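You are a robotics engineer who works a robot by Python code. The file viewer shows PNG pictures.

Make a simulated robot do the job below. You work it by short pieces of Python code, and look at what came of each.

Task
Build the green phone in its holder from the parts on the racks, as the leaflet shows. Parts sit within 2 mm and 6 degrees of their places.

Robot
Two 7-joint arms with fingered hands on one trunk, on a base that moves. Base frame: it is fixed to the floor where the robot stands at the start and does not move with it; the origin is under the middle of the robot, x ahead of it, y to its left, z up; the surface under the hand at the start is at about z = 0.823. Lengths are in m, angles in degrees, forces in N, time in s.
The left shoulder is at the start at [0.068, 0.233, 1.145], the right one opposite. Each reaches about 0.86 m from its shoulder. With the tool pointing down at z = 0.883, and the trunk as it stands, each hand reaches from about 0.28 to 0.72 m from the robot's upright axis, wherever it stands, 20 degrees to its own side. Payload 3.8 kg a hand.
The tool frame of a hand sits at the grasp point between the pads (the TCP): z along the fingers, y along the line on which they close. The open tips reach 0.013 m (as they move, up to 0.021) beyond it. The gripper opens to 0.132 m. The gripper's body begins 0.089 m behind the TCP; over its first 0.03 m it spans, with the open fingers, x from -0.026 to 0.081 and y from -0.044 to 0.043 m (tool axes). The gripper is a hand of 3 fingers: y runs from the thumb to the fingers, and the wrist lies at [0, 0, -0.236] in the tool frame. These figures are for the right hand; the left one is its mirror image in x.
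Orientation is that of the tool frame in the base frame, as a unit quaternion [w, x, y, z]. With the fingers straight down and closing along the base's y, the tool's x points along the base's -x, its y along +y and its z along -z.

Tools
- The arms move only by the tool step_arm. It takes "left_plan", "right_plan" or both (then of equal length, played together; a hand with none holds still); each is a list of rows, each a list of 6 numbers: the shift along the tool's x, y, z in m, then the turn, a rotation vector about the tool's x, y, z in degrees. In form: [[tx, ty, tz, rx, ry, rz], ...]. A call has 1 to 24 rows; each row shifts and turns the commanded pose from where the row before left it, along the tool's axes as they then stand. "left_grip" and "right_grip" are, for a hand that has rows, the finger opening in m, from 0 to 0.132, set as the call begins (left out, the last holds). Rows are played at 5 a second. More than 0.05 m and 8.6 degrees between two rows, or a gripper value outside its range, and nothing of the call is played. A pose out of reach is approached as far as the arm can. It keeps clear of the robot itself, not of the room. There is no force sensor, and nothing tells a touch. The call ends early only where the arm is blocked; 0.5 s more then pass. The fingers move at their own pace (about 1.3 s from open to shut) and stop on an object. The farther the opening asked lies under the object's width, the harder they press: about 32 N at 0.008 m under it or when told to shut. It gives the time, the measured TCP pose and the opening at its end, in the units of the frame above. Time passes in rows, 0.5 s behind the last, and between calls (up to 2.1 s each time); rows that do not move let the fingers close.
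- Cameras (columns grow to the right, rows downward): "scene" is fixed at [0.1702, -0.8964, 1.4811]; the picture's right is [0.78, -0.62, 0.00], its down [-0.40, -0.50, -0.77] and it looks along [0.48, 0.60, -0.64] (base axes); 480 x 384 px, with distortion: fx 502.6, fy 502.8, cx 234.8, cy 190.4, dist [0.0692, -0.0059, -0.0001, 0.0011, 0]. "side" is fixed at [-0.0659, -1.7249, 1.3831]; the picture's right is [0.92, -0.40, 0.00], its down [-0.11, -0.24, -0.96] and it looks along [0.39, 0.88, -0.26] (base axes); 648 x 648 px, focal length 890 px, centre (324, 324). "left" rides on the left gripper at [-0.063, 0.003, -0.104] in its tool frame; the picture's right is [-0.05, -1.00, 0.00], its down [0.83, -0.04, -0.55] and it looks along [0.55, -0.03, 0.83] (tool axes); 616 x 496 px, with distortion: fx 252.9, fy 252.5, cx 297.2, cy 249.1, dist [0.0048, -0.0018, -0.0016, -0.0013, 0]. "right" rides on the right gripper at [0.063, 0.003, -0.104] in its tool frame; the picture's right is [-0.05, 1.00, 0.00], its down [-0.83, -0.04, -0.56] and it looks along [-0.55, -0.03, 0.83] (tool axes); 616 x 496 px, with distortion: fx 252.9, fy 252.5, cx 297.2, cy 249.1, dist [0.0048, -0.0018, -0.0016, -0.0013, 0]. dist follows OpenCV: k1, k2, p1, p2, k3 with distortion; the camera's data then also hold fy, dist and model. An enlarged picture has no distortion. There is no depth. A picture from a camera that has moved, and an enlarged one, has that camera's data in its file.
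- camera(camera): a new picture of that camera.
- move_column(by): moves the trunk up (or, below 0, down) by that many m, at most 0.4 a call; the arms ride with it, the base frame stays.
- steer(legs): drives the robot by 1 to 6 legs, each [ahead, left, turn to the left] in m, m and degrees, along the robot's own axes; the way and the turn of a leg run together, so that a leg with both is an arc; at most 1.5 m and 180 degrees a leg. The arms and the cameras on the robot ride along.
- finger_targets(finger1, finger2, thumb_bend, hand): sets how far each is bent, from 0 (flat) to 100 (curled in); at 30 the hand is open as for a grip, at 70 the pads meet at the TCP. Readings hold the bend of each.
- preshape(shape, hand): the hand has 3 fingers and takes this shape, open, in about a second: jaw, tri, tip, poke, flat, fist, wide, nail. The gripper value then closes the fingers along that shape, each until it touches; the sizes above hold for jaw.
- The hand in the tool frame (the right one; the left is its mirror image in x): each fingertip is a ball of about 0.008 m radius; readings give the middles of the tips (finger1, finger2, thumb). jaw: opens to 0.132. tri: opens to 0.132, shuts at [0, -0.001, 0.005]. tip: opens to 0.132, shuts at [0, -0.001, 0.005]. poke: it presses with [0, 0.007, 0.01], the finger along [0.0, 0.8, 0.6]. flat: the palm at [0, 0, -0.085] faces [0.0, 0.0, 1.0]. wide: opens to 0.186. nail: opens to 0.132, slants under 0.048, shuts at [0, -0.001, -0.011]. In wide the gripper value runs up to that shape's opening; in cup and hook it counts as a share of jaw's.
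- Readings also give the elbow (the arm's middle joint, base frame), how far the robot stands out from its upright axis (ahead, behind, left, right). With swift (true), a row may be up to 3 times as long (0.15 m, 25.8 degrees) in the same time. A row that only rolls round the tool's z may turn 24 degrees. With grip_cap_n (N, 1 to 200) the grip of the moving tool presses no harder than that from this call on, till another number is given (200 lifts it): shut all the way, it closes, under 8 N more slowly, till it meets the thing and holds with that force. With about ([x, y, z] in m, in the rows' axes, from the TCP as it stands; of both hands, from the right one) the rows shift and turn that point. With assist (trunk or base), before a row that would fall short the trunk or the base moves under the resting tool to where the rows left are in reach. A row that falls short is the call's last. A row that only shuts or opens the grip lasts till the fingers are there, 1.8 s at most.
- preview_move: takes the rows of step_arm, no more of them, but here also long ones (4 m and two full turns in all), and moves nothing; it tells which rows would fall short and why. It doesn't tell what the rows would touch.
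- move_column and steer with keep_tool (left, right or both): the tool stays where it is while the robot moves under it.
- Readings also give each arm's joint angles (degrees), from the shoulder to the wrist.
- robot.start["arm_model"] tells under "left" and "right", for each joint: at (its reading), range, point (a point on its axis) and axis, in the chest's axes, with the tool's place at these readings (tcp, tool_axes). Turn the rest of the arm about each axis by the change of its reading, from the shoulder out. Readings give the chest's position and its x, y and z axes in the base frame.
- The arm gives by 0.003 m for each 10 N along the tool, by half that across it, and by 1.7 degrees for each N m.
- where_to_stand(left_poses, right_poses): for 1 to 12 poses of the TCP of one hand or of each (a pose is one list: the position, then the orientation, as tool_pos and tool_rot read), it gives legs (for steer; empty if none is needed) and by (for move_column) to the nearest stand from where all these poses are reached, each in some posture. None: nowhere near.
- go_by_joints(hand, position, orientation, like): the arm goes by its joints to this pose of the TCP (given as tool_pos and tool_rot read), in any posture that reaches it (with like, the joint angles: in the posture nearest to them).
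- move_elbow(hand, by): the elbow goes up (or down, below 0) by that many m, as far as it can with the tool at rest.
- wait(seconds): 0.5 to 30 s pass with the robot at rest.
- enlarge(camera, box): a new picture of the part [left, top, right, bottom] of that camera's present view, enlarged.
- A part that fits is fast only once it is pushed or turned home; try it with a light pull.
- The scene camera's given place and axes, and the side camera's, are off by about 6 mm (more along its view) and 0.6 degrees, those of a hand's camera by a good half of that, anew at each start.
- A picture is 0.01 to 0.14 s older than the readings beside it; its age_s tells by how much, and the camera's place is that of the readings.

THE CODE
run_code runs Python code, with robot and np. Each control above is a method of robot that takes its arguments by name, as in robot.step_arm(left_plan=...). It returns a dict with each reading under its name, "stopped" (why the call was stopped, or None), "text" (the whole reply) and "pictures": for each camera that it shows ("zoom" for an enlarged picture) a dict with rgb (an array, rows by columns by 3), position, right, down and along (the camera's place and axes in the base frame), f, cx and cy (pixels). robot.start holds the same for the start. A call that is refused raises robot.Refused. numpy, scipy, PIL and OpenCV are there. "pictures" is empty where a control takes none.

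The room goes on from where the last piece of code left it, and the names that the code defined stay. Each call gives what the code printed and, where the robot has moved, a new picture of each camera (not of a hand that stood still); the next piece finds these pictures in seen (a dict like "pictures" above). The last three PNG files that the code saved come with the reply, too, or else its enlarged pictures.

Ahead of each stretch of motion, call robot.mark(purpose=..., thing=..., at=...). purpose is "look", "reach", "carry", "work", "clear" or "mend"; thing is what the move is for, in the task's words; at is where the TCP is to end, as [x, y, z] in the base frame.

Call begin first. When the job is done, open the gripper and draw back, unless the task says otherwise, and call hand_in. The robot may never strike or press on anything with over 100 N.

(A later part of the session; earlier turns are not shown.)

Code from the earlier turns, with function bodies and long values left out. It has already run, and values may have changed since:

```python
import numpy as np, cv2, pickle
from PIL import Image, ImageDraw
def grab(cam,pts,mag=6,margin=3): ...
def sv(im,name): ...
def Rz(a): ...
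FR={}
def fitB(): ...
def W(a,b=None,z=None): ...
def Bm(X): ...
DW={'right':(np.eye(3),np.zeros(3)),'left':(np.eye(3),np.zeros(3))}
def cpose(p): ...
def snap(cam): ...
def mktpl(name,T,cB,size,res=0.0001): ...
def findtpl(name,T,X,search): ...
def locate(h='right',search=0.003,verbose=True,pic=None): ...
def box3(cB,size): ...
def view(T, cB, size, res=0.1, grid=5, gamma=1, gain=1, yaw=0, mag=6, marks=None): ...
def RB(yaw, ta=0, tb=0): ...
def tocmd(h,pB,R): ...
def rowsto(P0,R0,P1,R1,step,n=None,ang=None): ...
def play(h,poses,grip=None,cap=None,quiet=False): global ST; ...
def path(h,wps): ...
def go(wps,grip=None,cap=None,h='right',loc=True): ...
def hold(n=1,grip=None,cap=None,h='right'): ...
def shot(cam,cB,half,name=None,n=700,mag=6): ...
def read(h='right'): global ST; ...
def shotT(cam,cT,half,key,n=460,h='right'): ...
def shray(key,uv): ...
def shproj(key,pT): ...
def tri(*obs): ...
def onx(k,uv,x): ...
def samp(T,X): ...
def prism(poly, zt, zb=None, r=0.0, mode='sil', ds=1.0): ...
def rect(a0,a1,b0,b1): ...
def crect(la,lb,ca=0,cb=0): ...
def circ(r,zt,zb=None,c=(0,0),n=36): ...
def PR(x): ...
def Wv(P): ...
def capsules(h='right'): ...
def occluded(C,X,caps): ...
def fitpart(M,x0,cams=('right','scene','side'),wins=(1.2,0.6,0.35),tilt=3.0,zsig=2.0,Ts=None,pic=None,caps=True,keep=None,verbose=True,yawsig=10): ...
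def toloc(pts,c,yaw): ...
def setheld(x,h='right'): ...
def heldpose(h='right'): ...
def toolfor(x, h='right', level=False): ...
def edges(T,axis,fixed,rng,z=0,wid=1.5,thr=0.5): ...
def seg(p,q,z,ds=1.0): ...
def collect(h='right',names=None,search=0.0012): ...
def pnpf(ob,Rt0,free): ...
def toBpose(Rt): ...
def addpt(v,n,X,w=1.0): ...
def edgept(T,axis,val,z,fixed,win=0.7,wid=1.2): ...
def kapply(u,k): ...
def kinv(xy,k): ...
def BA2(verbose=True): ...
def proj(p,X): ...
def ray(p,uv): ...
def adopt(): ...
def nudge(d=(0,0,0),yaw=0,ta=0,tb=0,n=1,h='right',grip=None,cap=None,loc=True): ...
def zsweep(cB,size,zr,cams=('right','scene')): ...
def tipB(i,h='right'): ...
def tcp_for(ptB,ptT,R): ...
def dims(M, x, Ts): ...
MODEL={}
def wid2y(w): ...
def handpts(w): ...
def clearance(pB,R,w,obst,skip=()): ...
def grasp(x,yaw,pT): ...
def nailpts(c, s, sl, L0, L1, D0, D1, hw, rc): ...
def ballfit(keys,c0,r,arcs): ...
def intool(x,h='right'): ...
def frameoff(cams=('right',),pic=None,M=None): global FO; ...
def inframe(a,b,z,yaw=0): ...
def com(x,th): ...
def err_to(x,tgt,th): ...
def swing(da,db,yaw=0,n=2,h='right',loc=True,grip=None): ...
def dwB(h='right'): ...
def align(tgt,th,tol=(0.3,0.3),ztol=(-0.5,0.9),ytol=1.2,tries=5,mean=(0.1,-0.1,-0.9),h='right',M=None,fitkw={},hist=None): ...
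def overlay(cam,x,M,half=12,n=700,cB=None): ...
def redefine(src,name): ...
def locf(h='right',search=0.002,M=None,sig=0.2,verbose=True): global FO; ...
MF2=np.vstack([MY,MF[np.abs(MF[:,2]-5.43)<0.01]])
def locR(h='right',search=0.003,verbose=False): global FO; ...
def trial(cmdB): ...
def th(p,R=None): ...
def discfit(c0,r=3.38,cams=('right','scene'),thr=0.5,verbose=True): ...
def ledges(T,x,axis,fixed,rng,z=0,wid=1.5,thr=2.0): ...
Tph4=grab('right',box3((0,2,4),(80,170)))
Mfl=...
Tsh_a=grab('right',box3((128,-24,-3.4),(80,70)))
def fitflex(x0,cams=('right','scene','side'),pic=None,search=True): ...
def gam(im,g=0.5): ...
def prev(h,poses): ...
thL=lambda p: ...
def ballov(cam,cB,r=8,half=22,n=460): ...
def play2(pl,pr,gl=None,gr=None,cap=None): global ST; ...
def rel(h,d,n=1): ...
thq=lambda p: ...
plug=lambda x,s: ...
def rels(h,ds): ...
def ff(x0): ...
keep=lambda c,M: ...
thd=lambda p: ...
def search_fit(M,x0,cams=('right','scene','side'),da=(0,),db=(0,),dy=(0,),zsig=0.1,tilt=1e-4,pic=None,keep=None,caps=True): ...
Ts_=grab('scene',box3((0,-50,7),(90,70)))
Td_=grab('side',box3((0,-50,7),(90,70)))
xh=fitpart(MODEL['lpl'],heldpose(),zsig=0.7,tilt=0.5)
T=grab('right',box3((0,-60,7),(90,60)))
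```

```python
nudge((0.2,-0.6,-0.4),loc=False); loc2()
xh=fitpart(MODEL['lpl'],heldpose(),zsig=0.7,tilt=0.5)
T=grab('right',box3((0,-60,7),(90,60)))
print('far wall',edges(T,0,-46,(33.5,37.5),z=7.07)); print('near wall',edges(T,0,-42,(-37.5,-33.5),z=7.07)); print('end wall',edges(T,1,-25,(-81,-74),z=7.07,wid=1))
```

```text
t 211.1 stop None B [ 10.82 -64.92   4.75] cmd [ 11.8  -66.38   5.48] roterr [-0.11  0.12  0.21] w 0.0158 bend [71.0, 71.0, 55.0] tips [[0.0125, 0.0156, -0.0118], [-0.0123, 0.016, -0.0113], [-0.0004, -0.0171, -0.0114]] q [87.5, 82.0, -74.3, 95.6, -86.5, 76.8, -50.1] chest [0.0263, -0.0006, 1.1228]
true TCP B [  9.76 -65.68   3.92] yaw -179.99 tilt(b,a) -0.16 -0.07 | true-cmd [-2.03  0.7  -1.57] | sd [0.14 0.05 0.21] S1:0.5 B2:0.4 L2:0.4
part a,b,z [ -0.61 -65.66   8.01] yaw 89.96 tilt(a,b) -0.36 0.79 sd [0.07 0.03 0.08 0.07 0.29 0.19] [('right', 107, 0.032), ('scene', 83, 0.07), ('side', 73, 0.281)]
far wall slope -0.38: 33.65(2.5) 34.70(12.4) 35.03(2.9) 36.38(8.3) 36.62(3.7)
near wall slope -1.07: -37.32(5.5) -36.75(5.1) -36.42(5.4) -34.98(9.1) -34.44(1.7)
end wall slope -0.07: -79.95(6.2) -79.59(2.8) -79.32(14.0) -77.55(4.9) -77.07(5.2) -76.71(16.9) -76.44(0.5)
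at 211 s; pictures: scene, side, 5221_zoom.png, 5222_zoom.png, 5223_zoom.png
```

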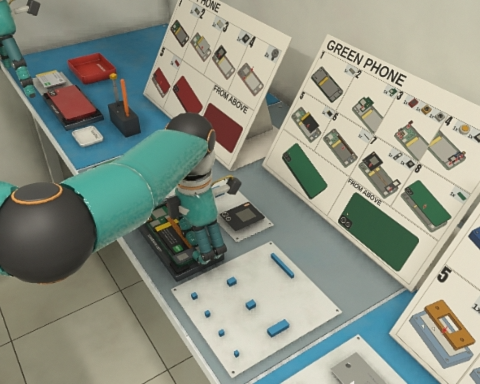

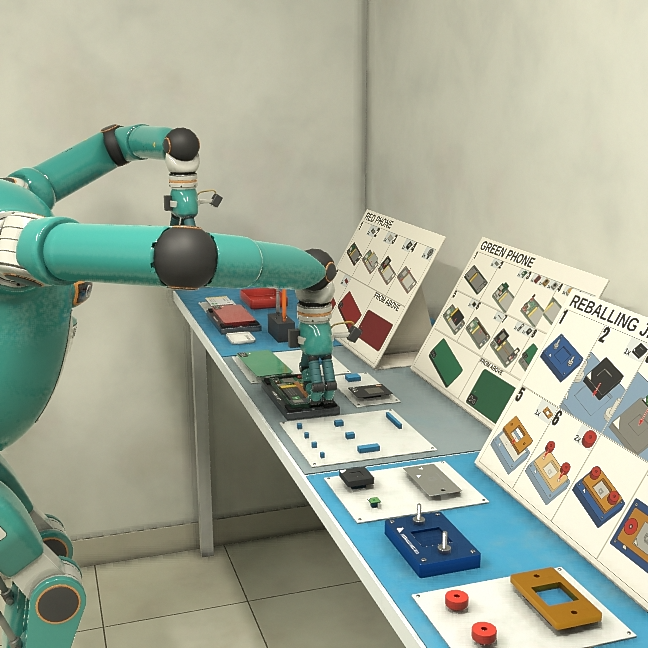

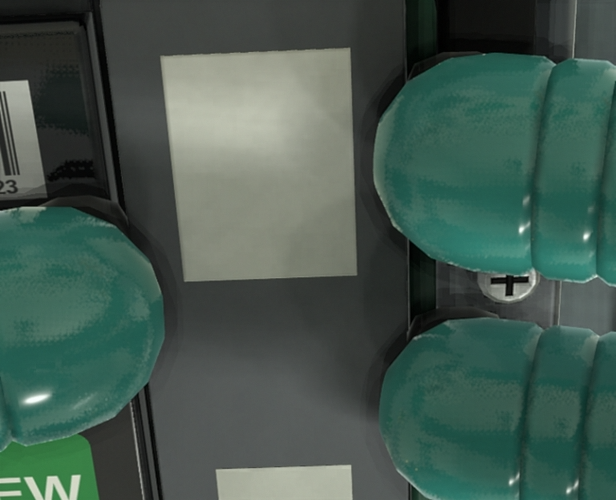

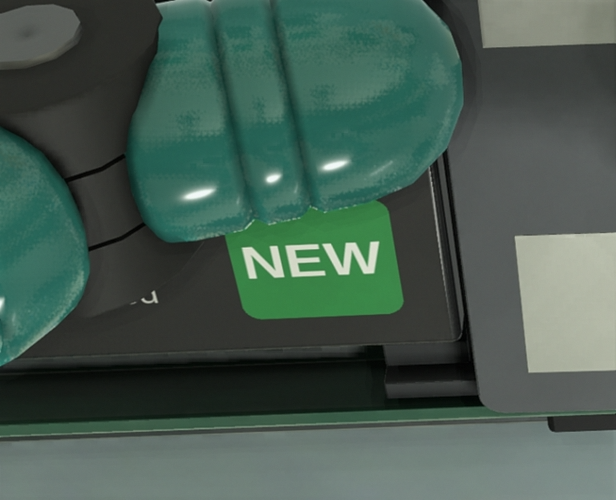

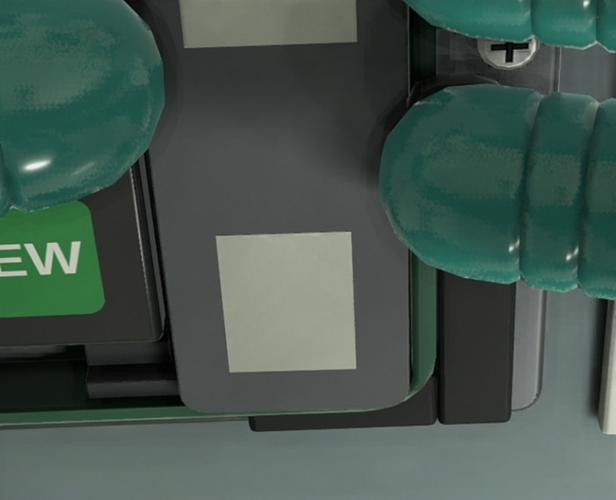

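```python
nudge((0.45,0.1,0.2),loc=False); loc2()
xh=fitpart(MODEL['lpl'],heldpose(),zsig=0.7,tilt=0.5)
T=grab('right',box3((0,-60,7),(90,60)))
print('far wall',edges(T,0,-46,(33.5,37.5),z=7.07)); print('near wall',edges(T,0,-42,(-37.5,-33.5),z=7.07)); print('end wall',edges(T,1,-25,(-81,-74),z=7.07,wid=1))
sv(np.hstack([gam(shot('side',(-25,-68,7),20)),gam(shot('right',(28,-66,7),20))]),'z2.png')
```

```text
t 211.6 stop None B [  9.73 -66.03   4.55] cmd [ 12.25 -66.28   5.68] roterr [-0.11  0.01  0.21] w 0.0158 bend [71.0, 71.0, 55.0] tips [[0.0125, 0.0156, -0.0118], [-0.0123, 0.016, -0.0113], [-0.0004, -0.0171, -0.0114]] q [87.5, 81.8, -74.3, 95.2, -86.5, 76.9, -50.3] chest [0.0262, -0.0006, 1.1227]
true TCP B [ 10.81 -65.44   3.67] yaw -179.97 tilt(b,a) -0.07 -0.07 | true-cmd [-1.44  0.84 -2.01] | sd [0.06 0.04 0.08] S1:0.9 B2:0.3 L2:0.4 H1:0.5
part a,b,z [ 5.000e-02 -6.544e+01  7.610e+00] yaw 90.26 tilt(a,b) -0.22 1.95 sd [0.06 0.03 0.09 0.07 0.25 0.16] [('right', 108, 0.029), ('scene', 85, 0.123), ('side', 76, 0.209)]
far wall slope -0.40: 33.68(1.4) 34.04(2.2) 35.12(10.8) 35.45(2.7) 36.80(8.1) 37.04(4.2)
near wall slope -1.09: -37.17(5.5) -36.36(5.7) -36.03(5.5) -34.59(8.3) -34.05(1.6)
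end wall slope -0.07: -80.55(0.7) -79.92(6.0) -79.62(2.5) -79.35(15.0) -78.99(1.0) -77.67(4.3) -77.13(5.1) -76.83(20.6) -76.56(24.3)
at 212 s; pictures: scene, side, z2.png
```

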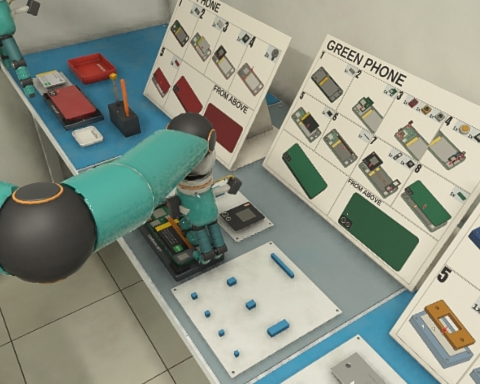

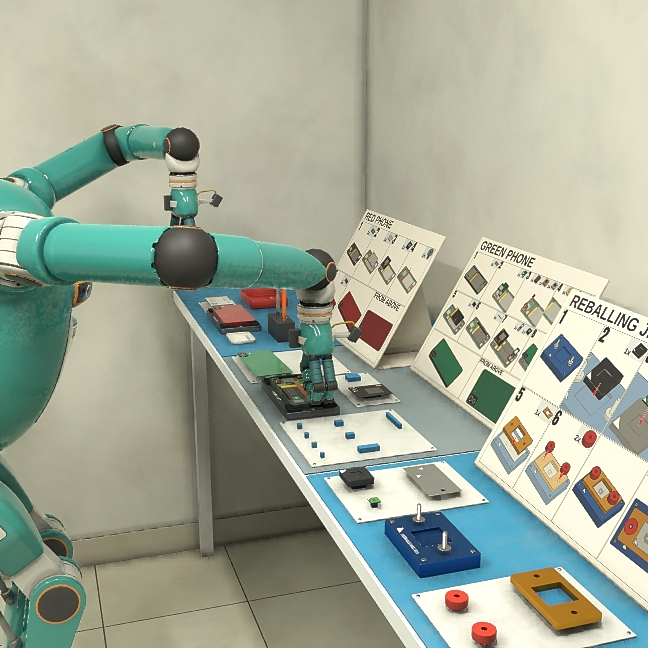

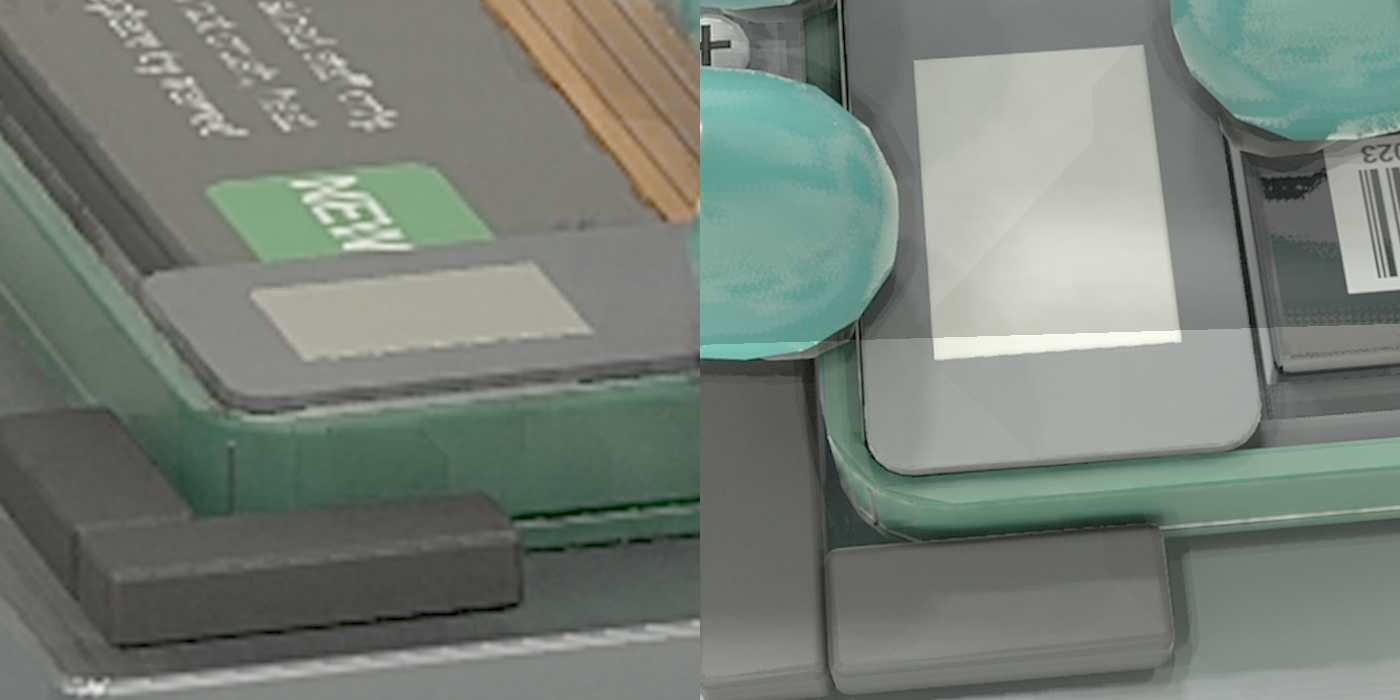

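```python
robot.mark(purpose='clear',thing='lower plate',at=[float(v) for v in W((10.8,-65.4,14))])
play('right',rels('right',[(0,0,0),(0,0,0),(0,0,0.6),(0,0,3),(0,0,10)]),grip=0.023)
loc2()
xp=fitpart(MODEL['lpl'],[0.1,-65.5,6.3,90,0,0],zsig=1.0,tilt=3,pic='z1.png')
sv(np.hstack([gam(shot('side',(0,-68,7),40)),gam(shot('right',(0,-66,7),42))]),'z2.png')
```

```text
t 213.6 stop None B [  9.05 -66.21  15.15] cmd [ 12.25 -66.28  15.68] roterr [-0.11  0.12  0.21] w 0.0221 bend [68.0, 68.0, 52.0] tips [[0.0119, 0.0191, -0.0098], [-0.0124, 0.0187, -0.0097], [0.0001, -0.0199, -0.0122]] q [88.3, 82.5, -73.7, 95.8, -86.0, 78.1, -50.2] chest [0.0261, -0.0006, 1.1228]
true TCP B [  9.79 -65.71  14.4 ] yaw -179.99 tilt(b,a) -0.18 -0.07 | true-cmd [-2.45  0.57 -1.28] | sd [0.17 0.05 0.21] S1:0.5 B2:0.4 L2:0.4
part a,b,z [  0.25 -65.23   6.84] yaw 90.02 tilt(a,b) 0.46 -0.08 sd [0.04 0.02 0.05 0.05 0.26 0.1 ] [('right', 158, 0.032), ('scene', 88, 0.032), ('side', 117, 0.132)]
at 214 s; pictures: scene, right, side, z1.png, z2.png
```

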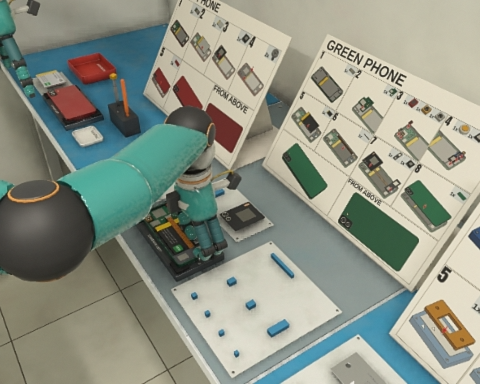

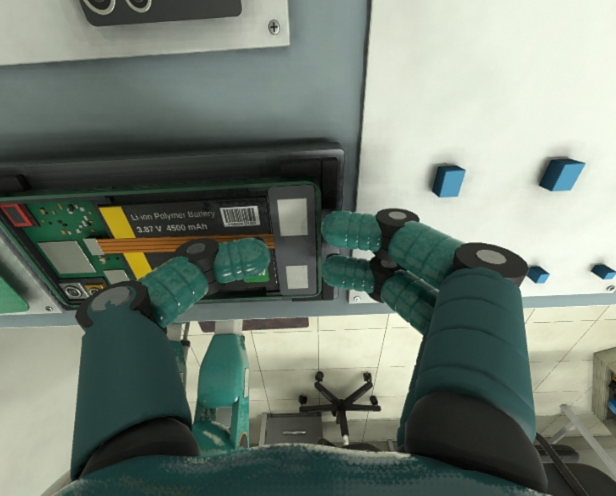

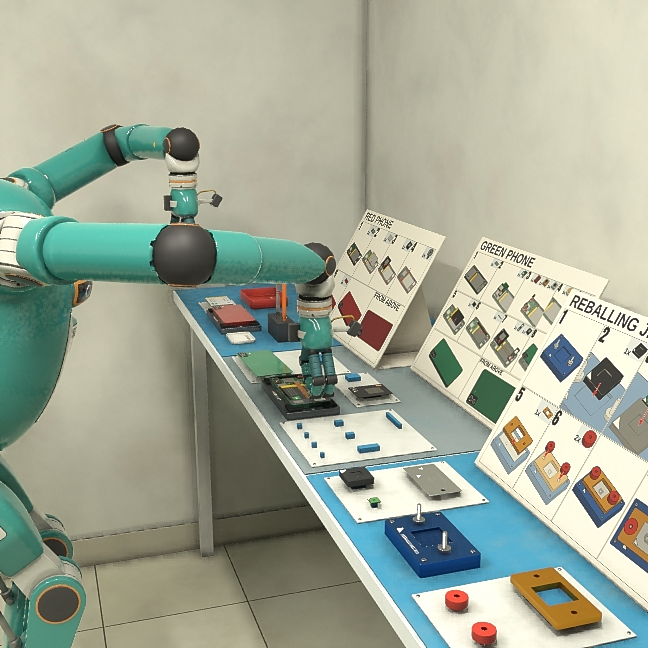

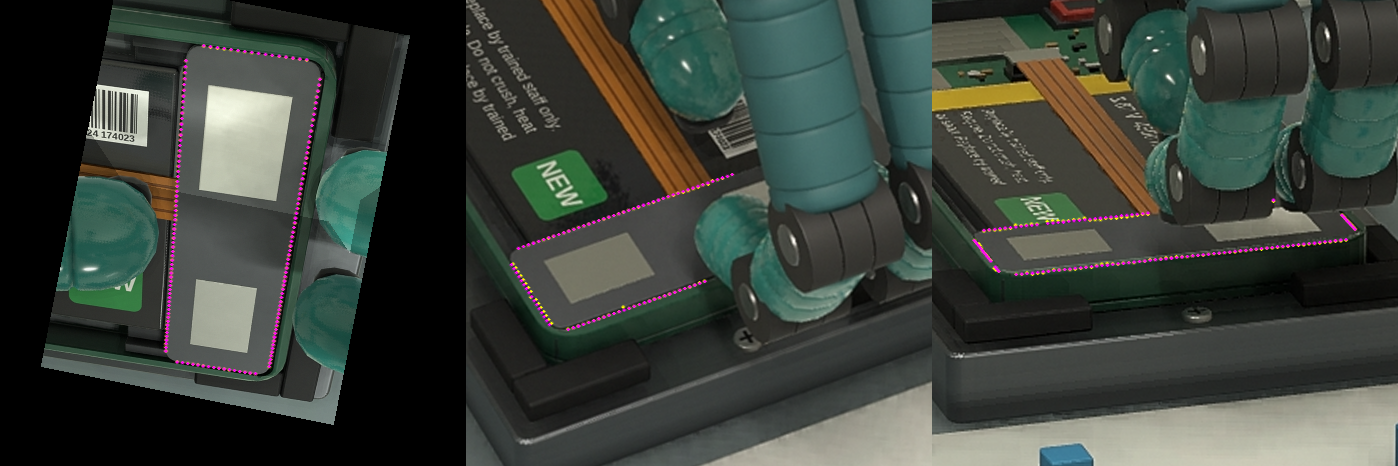

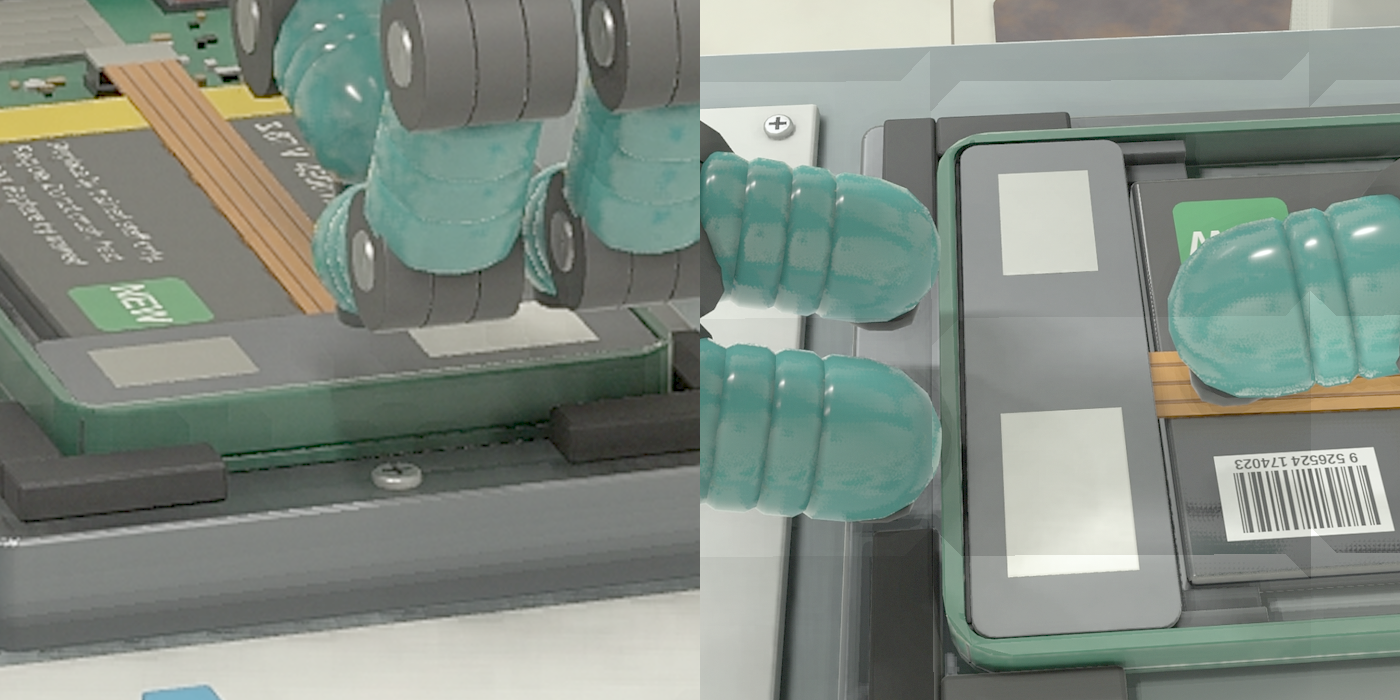

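```python
keep=lambda c,M:(M[:,1]>-42)
xf=fitpart(Mfl,[5.1,-9,5.3,-1.0,0,0],cams=('right','scene','side'),tilt=0.2,zsig=0.3,wins=(1.0,0.5,0.3),keep=keep,pic='z1.png'); print(plug(xf,-1),plug(xf,1))
T=grab('right',box3((0,0,7),(90,180)))
for b in (-46,0,60): print(b,'far wall',edges(T,0,b,(33.5,37.5),z=7.07,thr=3),'| near wall',edges(T,0,b,(-37.5,-33.5),z=7.07,thr=3))
print('ledge end now',edges(T,1,-33.2,(-49,-43),z=5.43,wid=0.6),'| ph4',edges(Tph4,1,-33.2,(-49,-43),z=5.43,wid=0.6))
print('ledge inner now',edges(T,0,-49,(30,35),z=5.43,wid=1.5),'| ph4',edges(Tph4,0,-49,(30,35),z=5.43,wid=1.5))
print('ledge inner now',edges(T,0,-49,(-35,-30),z=5.43,wid=1.5),'| ph4',edges(Tph4,0,-49,(-35,-30),z=5.43,wid=1.5))
sv(np.hstack([gam(shot('right',(5,43,4),12)),gam(shot('scene',(-30,-52,5),12))]),'z3.png')
```

```text
part a,b,z [ 5.23 -8.9   5.49] yaw -0.97 tilt(a,b) -0.19 -0.01 sd [0.03 0.11 0.04 0.04 0.07 0.13] [('right', 134, 0.095), ('scene', 154, 0.062), ('side', 147, 0.099)]
[  4.3397985  -61.89322588   5.66492078] [ 6.12941932 44.09111193  5.32229135]
-46 far wall slope -0.35: 35.15(11.9) 36.83(7.1) 37.07(5.0) | near wall slope -0.97: -36.30(4.9) -35.97(4.7) -34.50(9.2)
0 far wall slope -0.35: 33.95(4.5) 35.06(7.1) 36.62(6.2) 36.92(5.8) | near wall slope -0.97: 
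60 far wall slope -0.35: 34.88(11.6) 36.35(5.4) 36.59(5.7) | near wall slope -0.97: 
ledge end now slope 0.21: -45.31(6.7) -43.87(1.0) -43.30(0.7) | ph4 slope 0.28: -45.22(10.2) -44.80(0.6) -44.32(0.9) -43.93(1.3)
ledge inner now slope -0.37: 30.12(6.0) 30.54(5.1) 31.47(2.1) 31.74(2.2) 32.85(8.3) 33.09(1.0) 33.45(1.8) 34.59(10.2) | ph4 slope 0.33: 30.78(0.8) 31.68(10.2) 32.07(2.5) 32.58(9.8) 32.82(1.7) 33.93(1.0) 34.68(11.2)
ledge inner now slope -0.93: -34.70(9.5) -32.51(5.8) -31.67(1.5) -31.13(1.3) -30.47(9.4) | ph4 slope -0.26: -34.85(12.5) -34.19(1.5) -32.87(7.6) -32.36(3.9) -31.94(10.3) -30.83(0.9)
at 214 s; pictures: z1.png, z3.png
```

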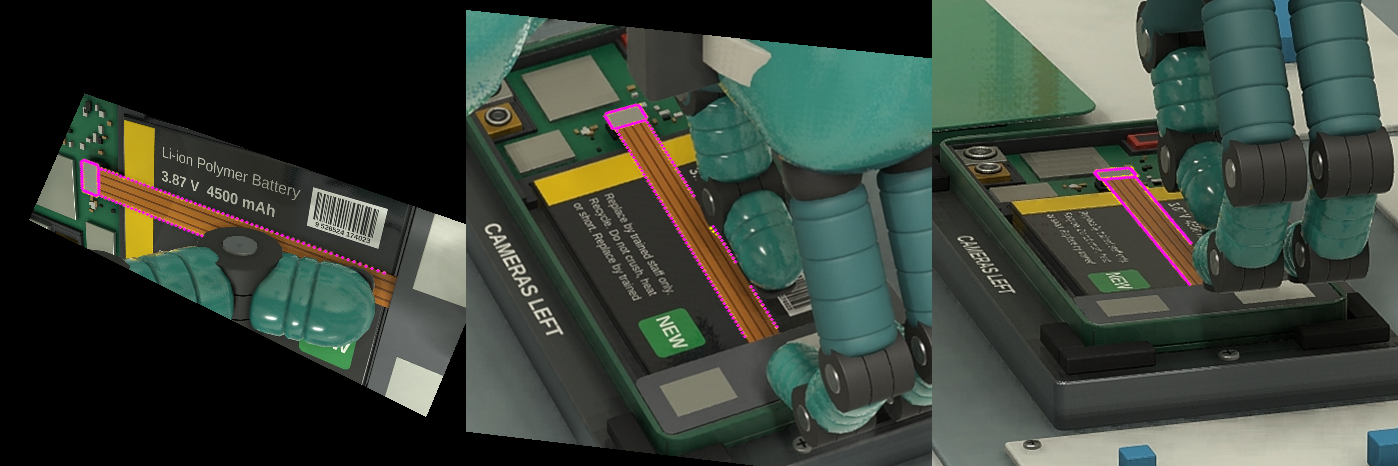

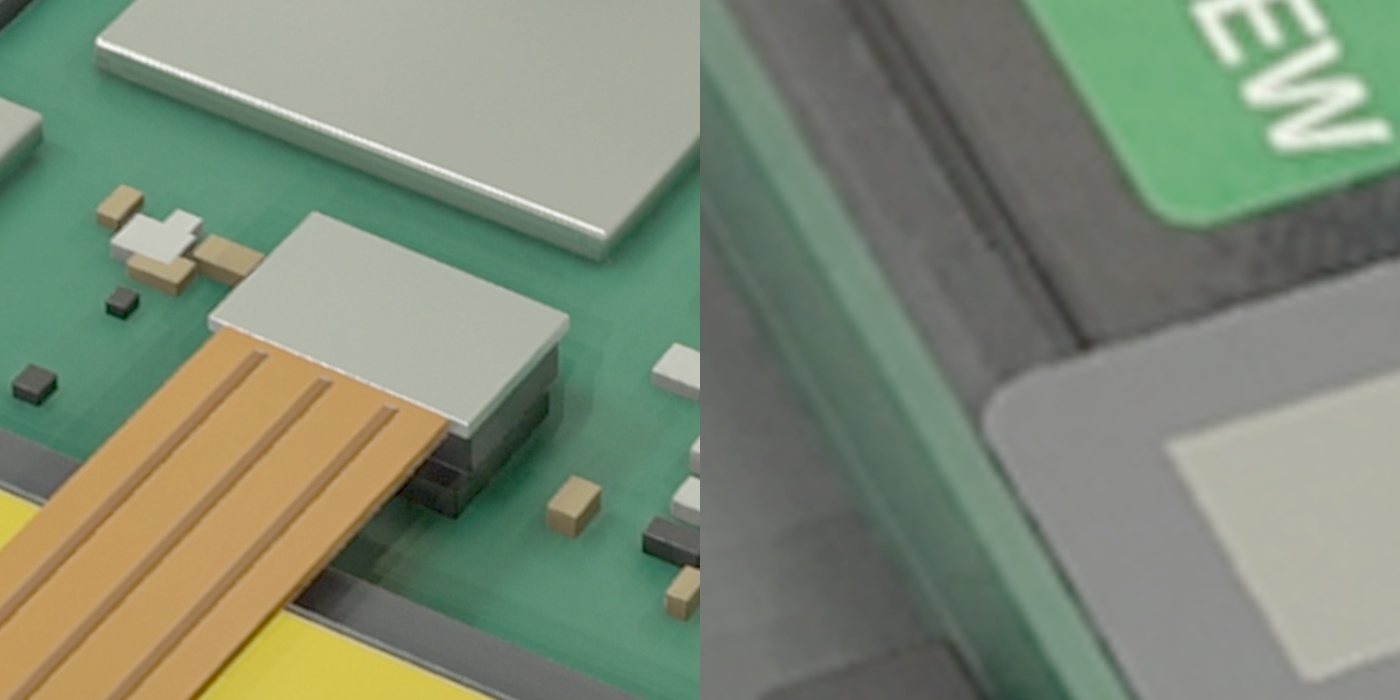

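```python
FO=np.array([0.2,0.15,0,0.15,0,0])
MODEL['sh']=prism(crect(69,57.2),0,-0.8,r=2.5)
xs_=search_fit(MODEL['sh'],[128.7,-23.7,-3.4,0],da=(-1,0,1),db=(-1,0,1),zsig=1,tilt=0.3,pic='z1.png')
dims(MODEL['sh'],xs_,LASTTS)
x2=fitpart(MODEL['sh'],xs_,Ts={'right':Tsh_a},tilt=1e-4,zsig=0.02,caps=False); dims(MODEL['sh'],x2,{'right':Tsh_a})
ps=snap('scene'); pd=snap('side')
Image.fromarray(ps['rgb']).resize((1440,1152),Image.LANCZOS).save('z2.png'); Image.fromarray(pd['rgb']).resize((1296,1296),Image.LANCZOS).save('z3.png')
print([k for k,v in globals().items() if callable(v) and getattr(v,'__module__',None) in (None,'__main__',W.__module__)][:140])
```

```text
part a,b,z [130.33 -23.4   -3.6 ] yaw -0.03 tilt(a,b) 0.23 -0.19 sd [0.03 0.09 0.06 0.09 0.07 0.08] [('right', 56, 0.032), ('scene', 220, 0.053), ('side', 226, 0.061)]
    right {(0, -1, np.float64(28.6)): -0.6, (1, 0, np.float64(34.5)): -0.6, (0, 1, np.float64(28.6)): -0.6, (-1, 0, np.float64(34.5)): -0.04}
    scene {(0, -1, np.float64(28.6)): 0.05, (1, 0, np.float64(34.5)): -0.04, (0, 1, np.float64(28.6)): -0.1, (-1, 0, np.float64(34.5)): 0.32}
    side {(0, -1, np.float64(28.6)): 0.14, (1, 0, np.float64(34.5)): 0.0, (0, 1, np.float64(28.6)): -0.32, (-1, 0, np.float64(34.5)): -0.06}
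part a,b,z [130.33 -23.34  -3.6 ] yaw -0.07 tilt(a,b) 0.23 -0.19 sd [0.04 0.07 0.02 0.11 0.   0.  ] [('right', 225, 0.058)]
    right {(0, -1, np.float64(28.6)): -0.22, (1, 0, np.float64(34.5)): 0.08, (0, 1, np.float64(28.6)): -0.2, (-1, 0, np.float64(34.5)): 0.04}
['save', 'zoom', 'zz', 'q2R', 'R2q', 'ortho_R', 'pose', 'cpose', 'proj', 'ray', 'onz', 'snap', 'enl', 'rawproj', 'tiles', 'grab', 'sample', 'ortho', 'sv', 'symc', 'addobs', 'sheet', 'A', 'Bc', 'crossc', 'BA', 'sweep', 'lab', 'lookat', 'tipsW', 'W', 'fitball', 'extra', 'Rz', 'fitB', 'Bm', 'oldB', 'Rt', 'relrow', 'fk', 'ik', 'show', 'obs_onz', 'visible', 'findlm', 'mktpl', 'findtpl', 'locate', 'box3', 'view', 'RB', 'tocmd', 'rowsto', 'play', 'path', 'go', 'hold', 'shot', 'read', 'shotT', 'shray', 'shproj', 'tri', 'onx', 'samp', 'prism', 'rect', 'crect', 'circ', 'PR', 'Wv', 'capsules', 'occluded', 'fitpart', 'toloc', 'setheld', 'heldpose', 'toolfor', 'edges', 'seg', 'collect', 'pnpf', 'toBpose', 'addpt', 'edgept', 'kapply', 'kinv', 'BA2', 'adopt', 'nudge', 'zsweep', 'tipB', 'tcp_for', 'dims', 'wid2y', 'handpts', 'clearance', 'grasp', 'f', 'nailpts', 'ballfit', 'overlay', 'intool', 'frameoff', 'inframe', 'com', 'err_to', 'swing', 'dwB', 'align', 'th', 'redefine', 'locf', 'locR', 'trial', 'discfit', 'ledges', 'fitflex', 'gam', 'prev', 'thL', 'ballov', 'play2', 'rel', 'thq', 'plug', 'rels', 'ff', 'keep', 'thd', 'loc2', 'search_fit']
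at 214 s; pictures: z1.png, z2.png, z3.png
```

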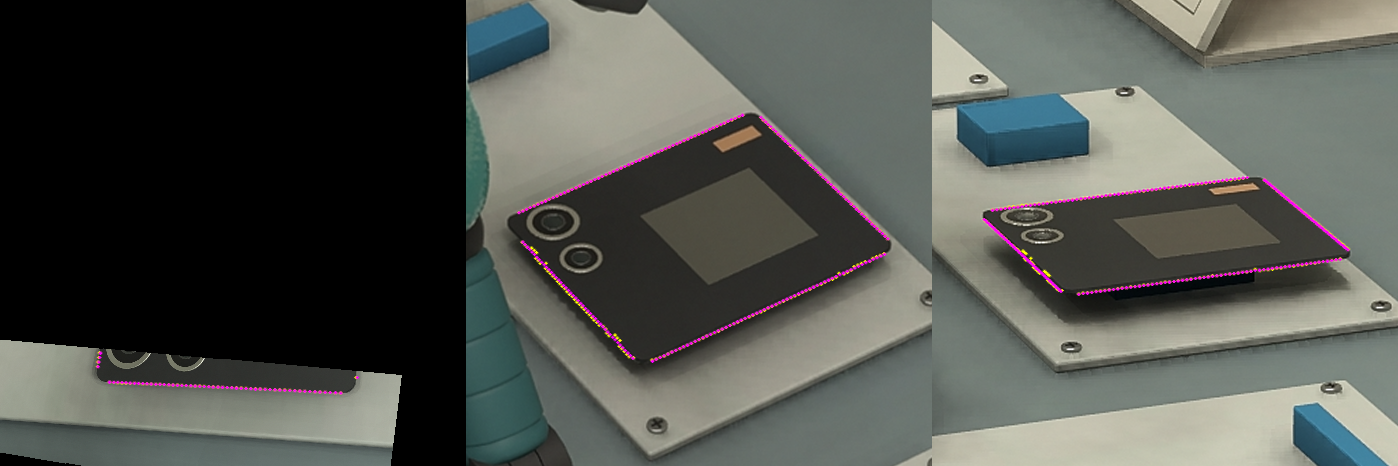

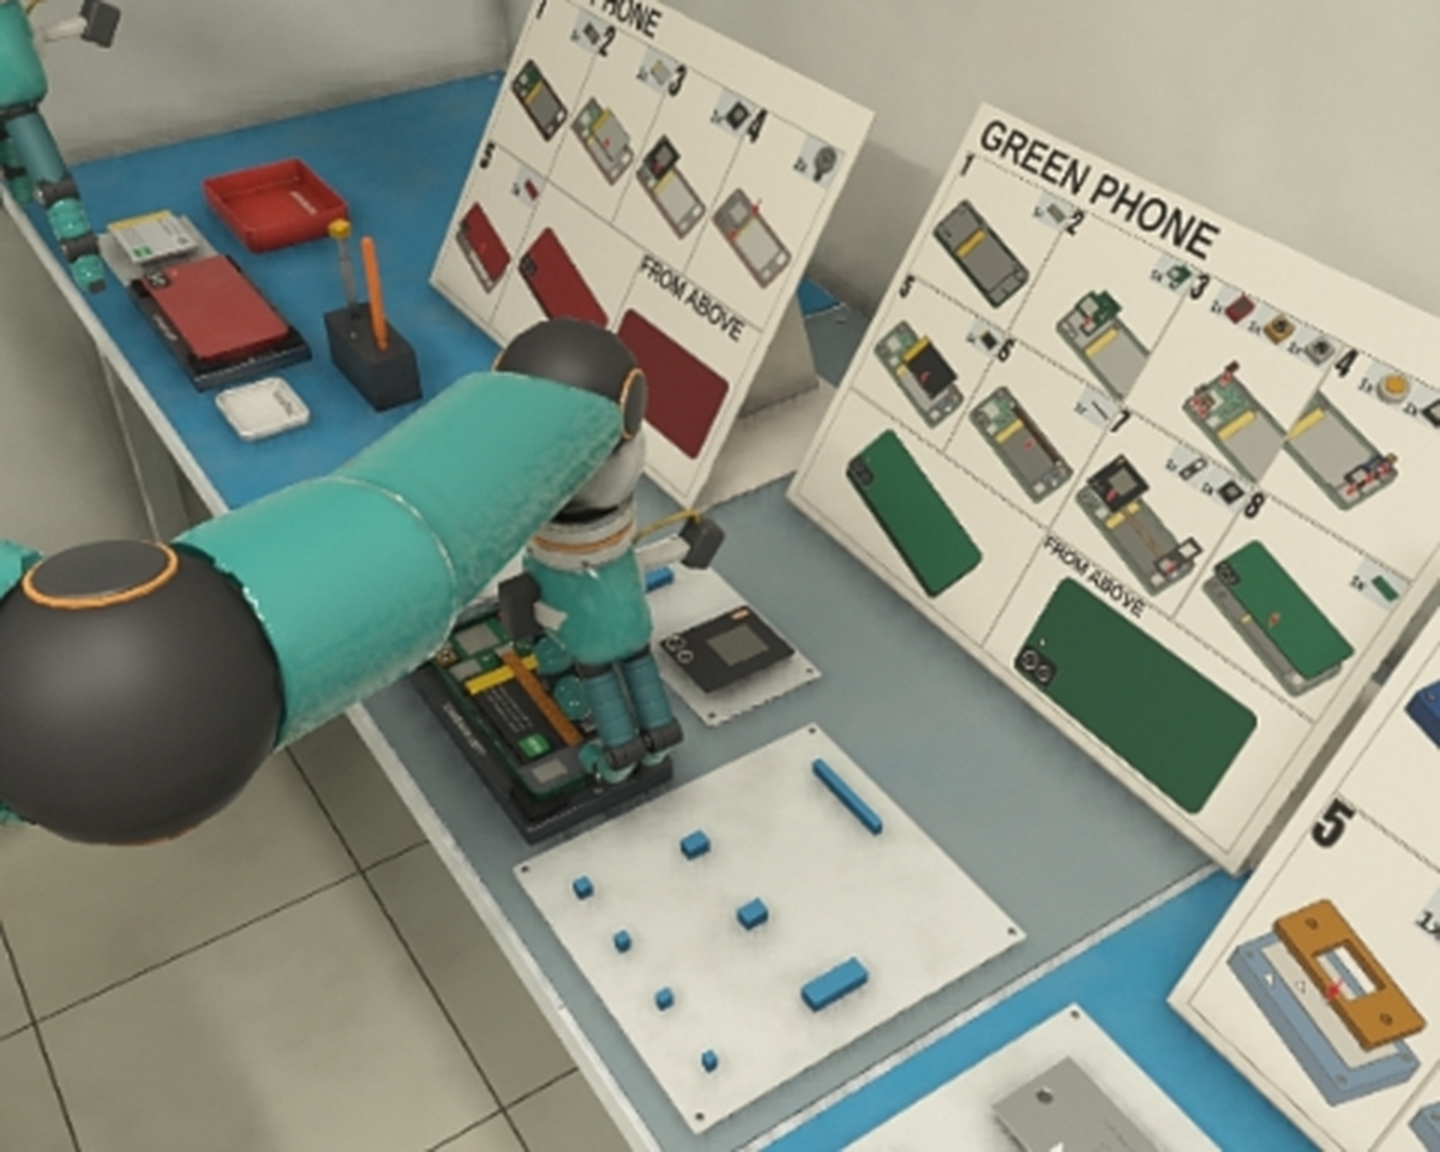

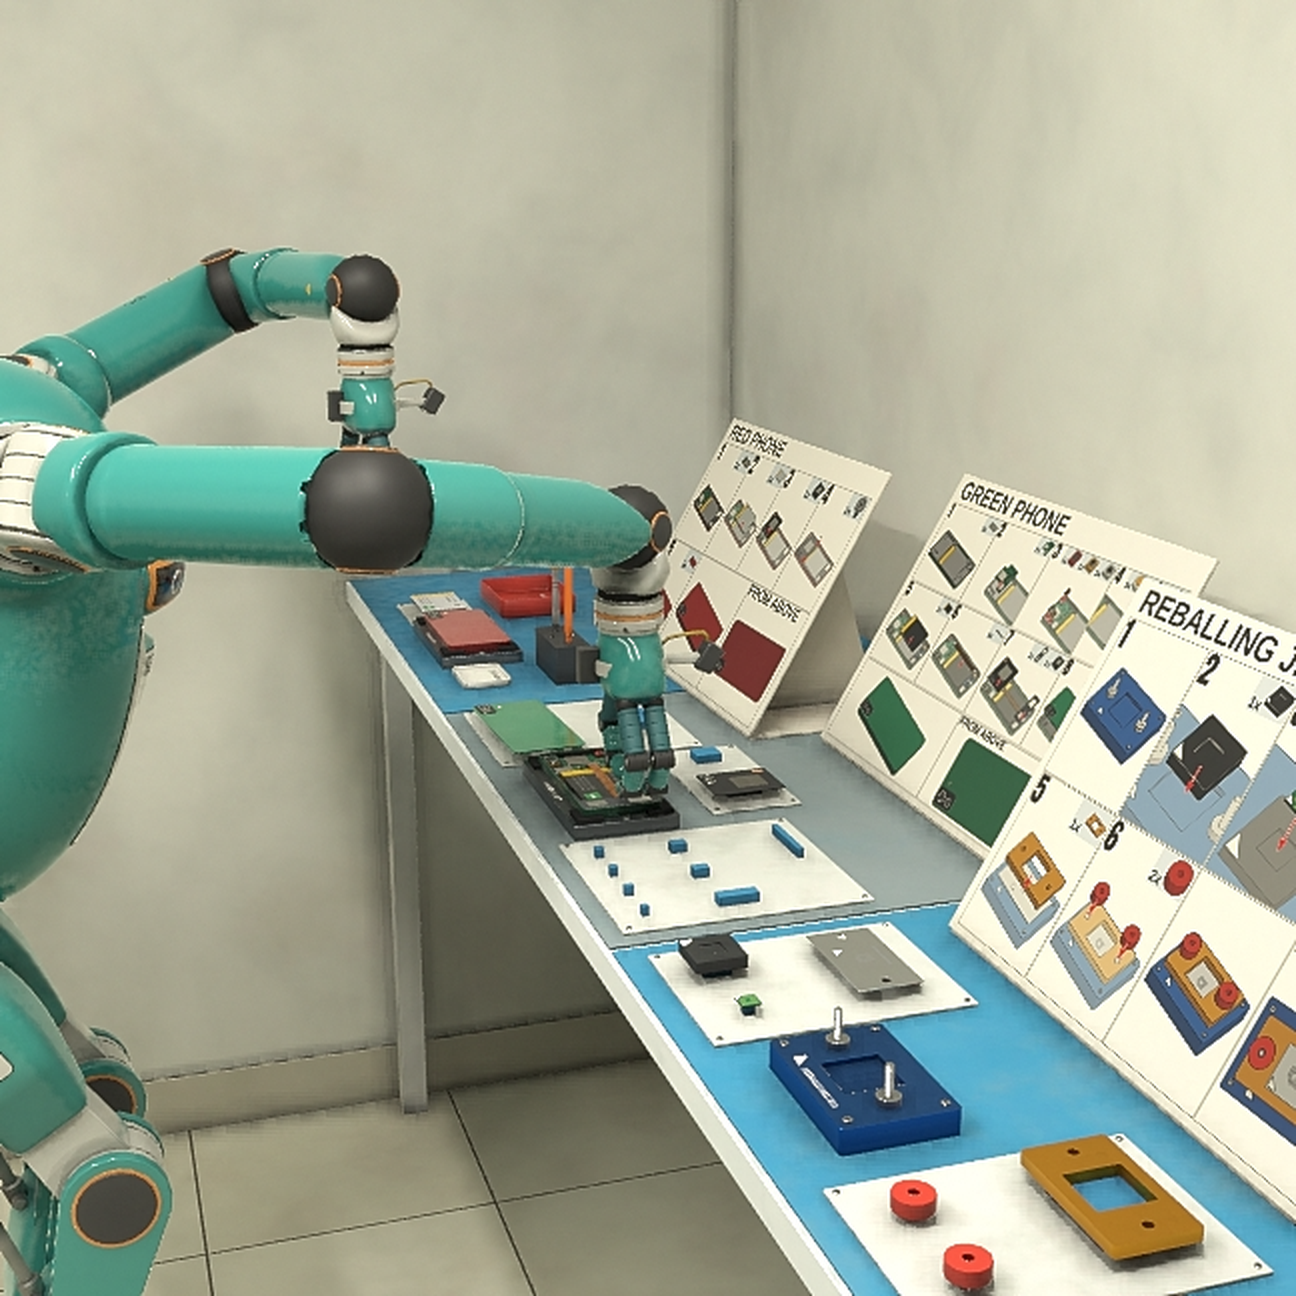

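```python
DW['right']=(np.eye(3),Rz(FR['yaw'])@np.array([-1.8,0.6,-1.2])/1000)
robot.mark(purpose='work',thing='lower plate',at=[float(v) for v in W((0.2,-80,4.0))])
go([((2,-77.5,9.5),RB(180),8),((0.2,-80,6.3),RB(180),5),((0.2,-80,1.0),RB(180),1.8)],cap=200,loc=False)
loc2(search=0.004)
xp=fitpart(MODEL['lpl'],xp,zsig=1.0,tilt=3,pic='z1.png')
sv(np.hstack([gam(shot('side',(-15,-62,7),24)),gam(shot('right',(0,-66,7),42))]),'z2.png')
```

```text
t 215.1 stop None B [  0.22 -79.99   2.85] cmd [  2.  -80.6   2.2] roterr [0.01 0.11 0.17] w 0.0225 bend [68.0, 68.0, 52.0] tips [[0.0119, 0.0191, -0.0098], [-0.0124, 0.0187, -0.0097], [-0.0003, -0.0197, -0.0135]] q [85.9, 84.7, -73.9, 97.4, -86.3, 75.7, -51.2] chest [0.0259, -0.0004, 1.1228]
true TCP B [ -0.72 -79.9    1.94] yaw 179.98 tilt(b,a) -0.05 0.05 | true-cmd [-2.72  0.7  -0.26] | sd [0.37 0.06 0.61] S1:0.0 H1:0.0
part a,b,z [  0.53 -65.91   7.02] yaw 89.80 tilt(a,b) 0.20 -0.09 sd [0.05 0.03 0.1  0.06 0.33 0.14] [('right', 134, 0.028), ('scene', 69, 0.055), ('side', 56, 0.231)]
at 215 s; pictures: scene, right, side, z1.png, z2.png
```

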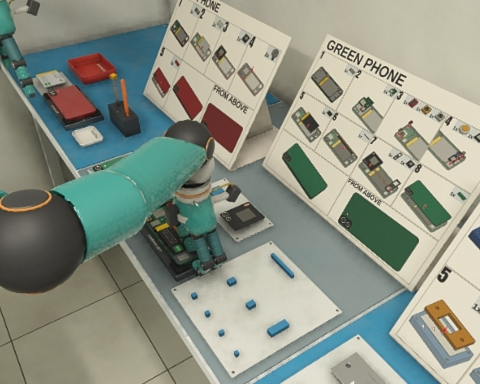

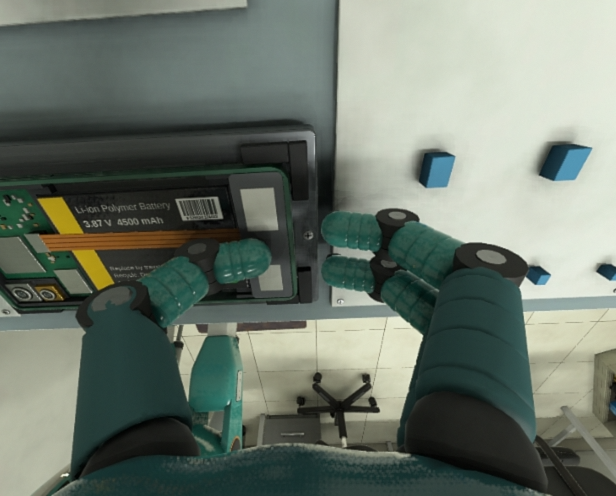

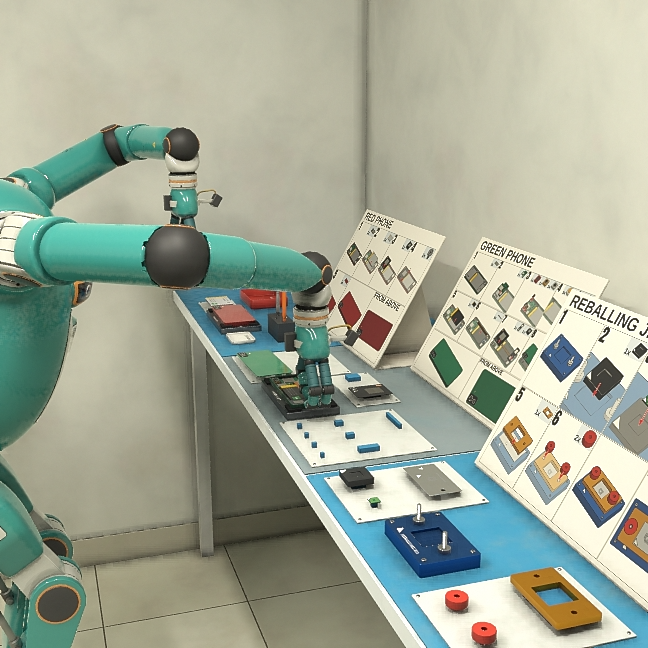

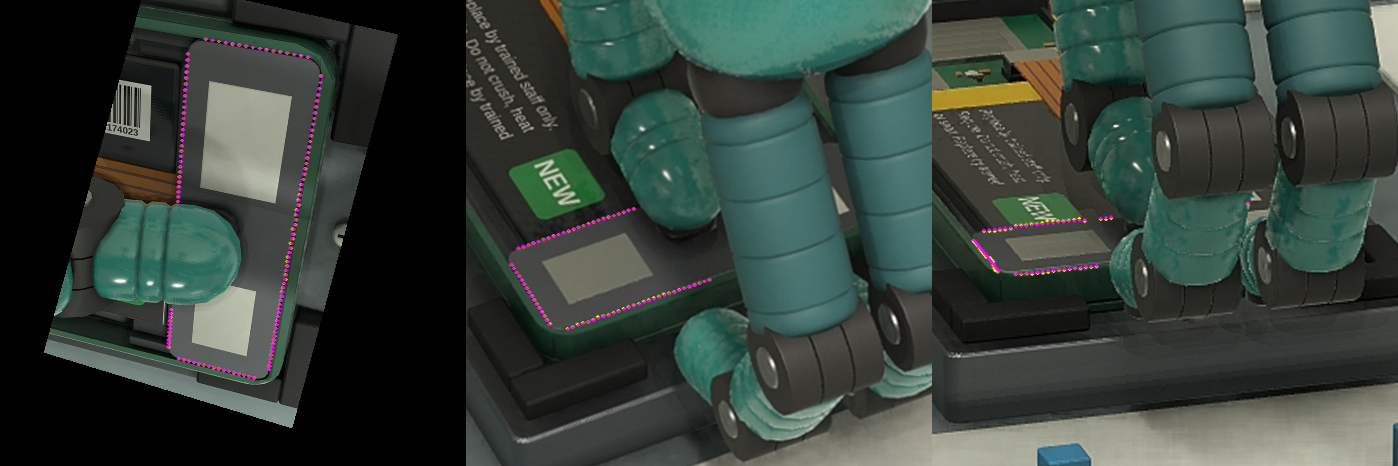

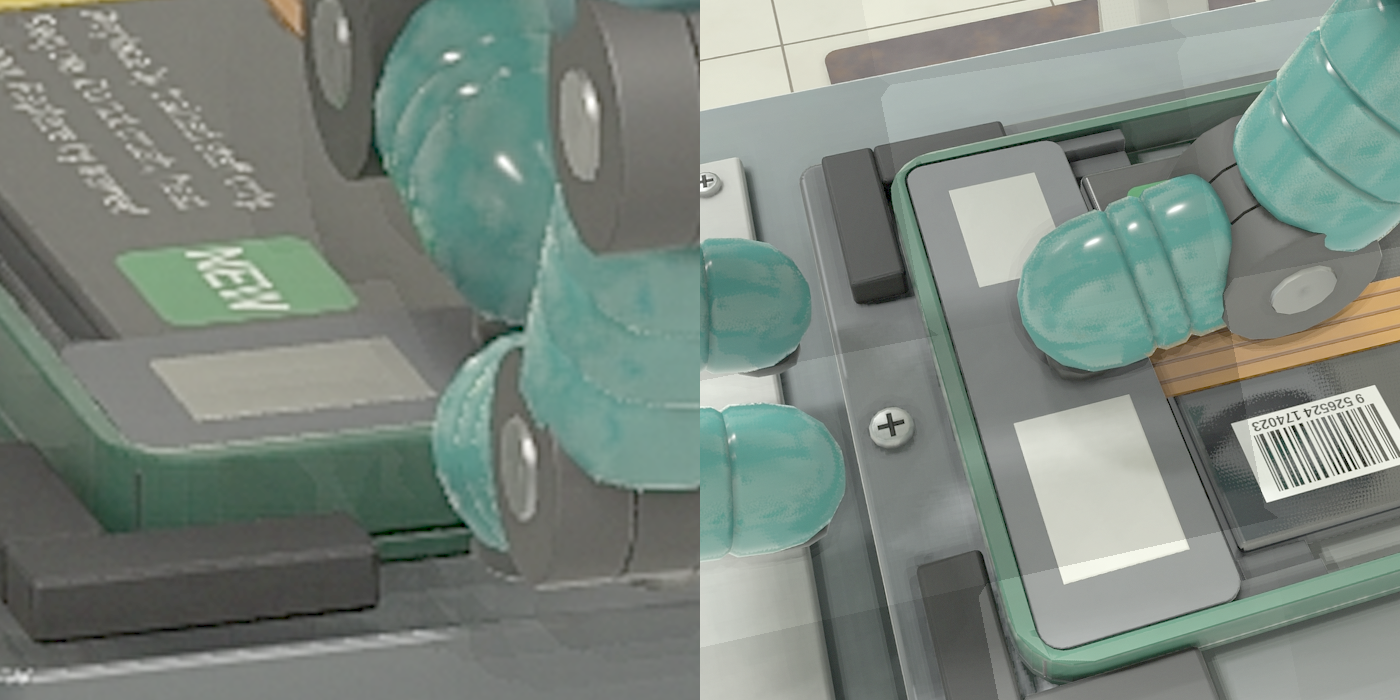

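```python
play('right',rels('right',[(0,0,-1),(0,0,-2),(0,0,-2),(0,0,0.5),(0,0,4),(0,0,12)]))
DW['right']=(np.eye(3),Rz(FR['yaw'])@np.array([-1.8,0.5,-0.8])/1000)
robot.mark(purpose='reach',thing='upper shield plate',at=[float(v) for v in W((130.3,-23.4,-6.7))])
poses=path('right',[((30,-67,26),RB(180),36),((105,-33,22),RB(180),42),((127,-24.5,12),RB(180),26),((130.3,-23.2,4),RB(180),9)])
print(prev('right',poses)[:120])
play('right',poses,grip=0.0525)
loc2(pic='z3.png')
xs_=fitpart(MODEL['sh'],xs_,zsig=0.3,tilt=0.2,pic='z1.png'); dims(MODEL['sh'],xs_,LASTTS); print(intool(xs_))
xp=fitpart(MODEL['lpl'],xp,zsig=1.0,tilt=3)
```

```text
t 216.7 stop None B [ -0.85 -79.39  14.75] cmd [  2.  -80.6  14.2] roterr [-0.11  0.12  0.05] w 0.0228 bend [68.0, 68.0, 52.0] tips [[0.0119, 0.0191, -0.0098], [-0.0124, 0.0187, -0.0097], [-0.0012, -0.0218, -0.0106]] q [86.7, 85.1, -73.3, 97.8, -85.7, 77.1, -51.1] chest [0.0262, -0.0005, 1.1227]
every row is in reach
right fingertips at the last pose, as now bent (base frame): [[0.644, -0.357, 0.853], [0.62, -0.35
t 218.2 stop None B [129.78 -22.44   4.25] cmd [132.1 -23.7   4.8] roterr [-0.11  0.01  0.17] w 0.0521 bend [57.0, 57.0, 42.0] tips [[0.0118, 0.034, -0.007], [-0.0126, 0.0338, -0.0077], [0.0002, -0.0349, -0.0089]] q [94.4, 57.7, -73.1, 56.5, -88.3, 83.5, -64.6] chest [0.0262, -0.0006, 1.1228]
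true TCP B [130.34 -23.03   3.56] yaw -180.00 tilt(b,a) -0.03 -0.07 | true-cmd [-1.76  0.67 -1.24] | sd [0.04 0.04 0.06] S1:0.5 S3:0.4 B1:0.4 B4:0.3 L3:0.1 H1:0.8 P1:0.6 P2:0.7 SH2:0.7
part a,b,z [130.32 -23.22  -3.61] yaw 0.01 tilt(a,b) 0.08 0.14 sd [0.02 0.02 0.04 0.05 0.08 0.07] [('right', 217, 0.042), ('scene', 129, 0.07), ('side', 164, 0.069)]
    right {(0, -1, np.float64(28.6)): -0.04, (1, 0, np.float64(34.5)): 0.24, (0, 1, np.float64(28.6)): 0.0, (-1, 0, np.float64(34.5)): 0.0}
    scene {(0, -1, np.float64(28.6)): -0.02, (1, 0, np.float64(34.5)): 0.08, (0, 1, np.float64(28.6)): -0.16, (-1, 0, np.float64(34.5)): -0.06}
    side {(0, -1, np.float64(28.6)): 0.39, (1, 0, np.float64(34.5)): 0.2, (0, 1, np.float64(28.6)): -0.02, (-1, 0, np.float64(34.5)): -0.06}
[-0.02  0.19  7.17]
part a,b,z [  0.62 -65.69   6.81] yaw 89.89 tilt(a,b) 0.00 0.25 sd [0.07 0.03 0.03 0.09 0.22 0.08] [('right', 158, 0.041), ('scene', 158, 0.122), ('side', 156, 0.116)]
at 218 s; pictures: scene, right, side, z3.png, z1.png
```

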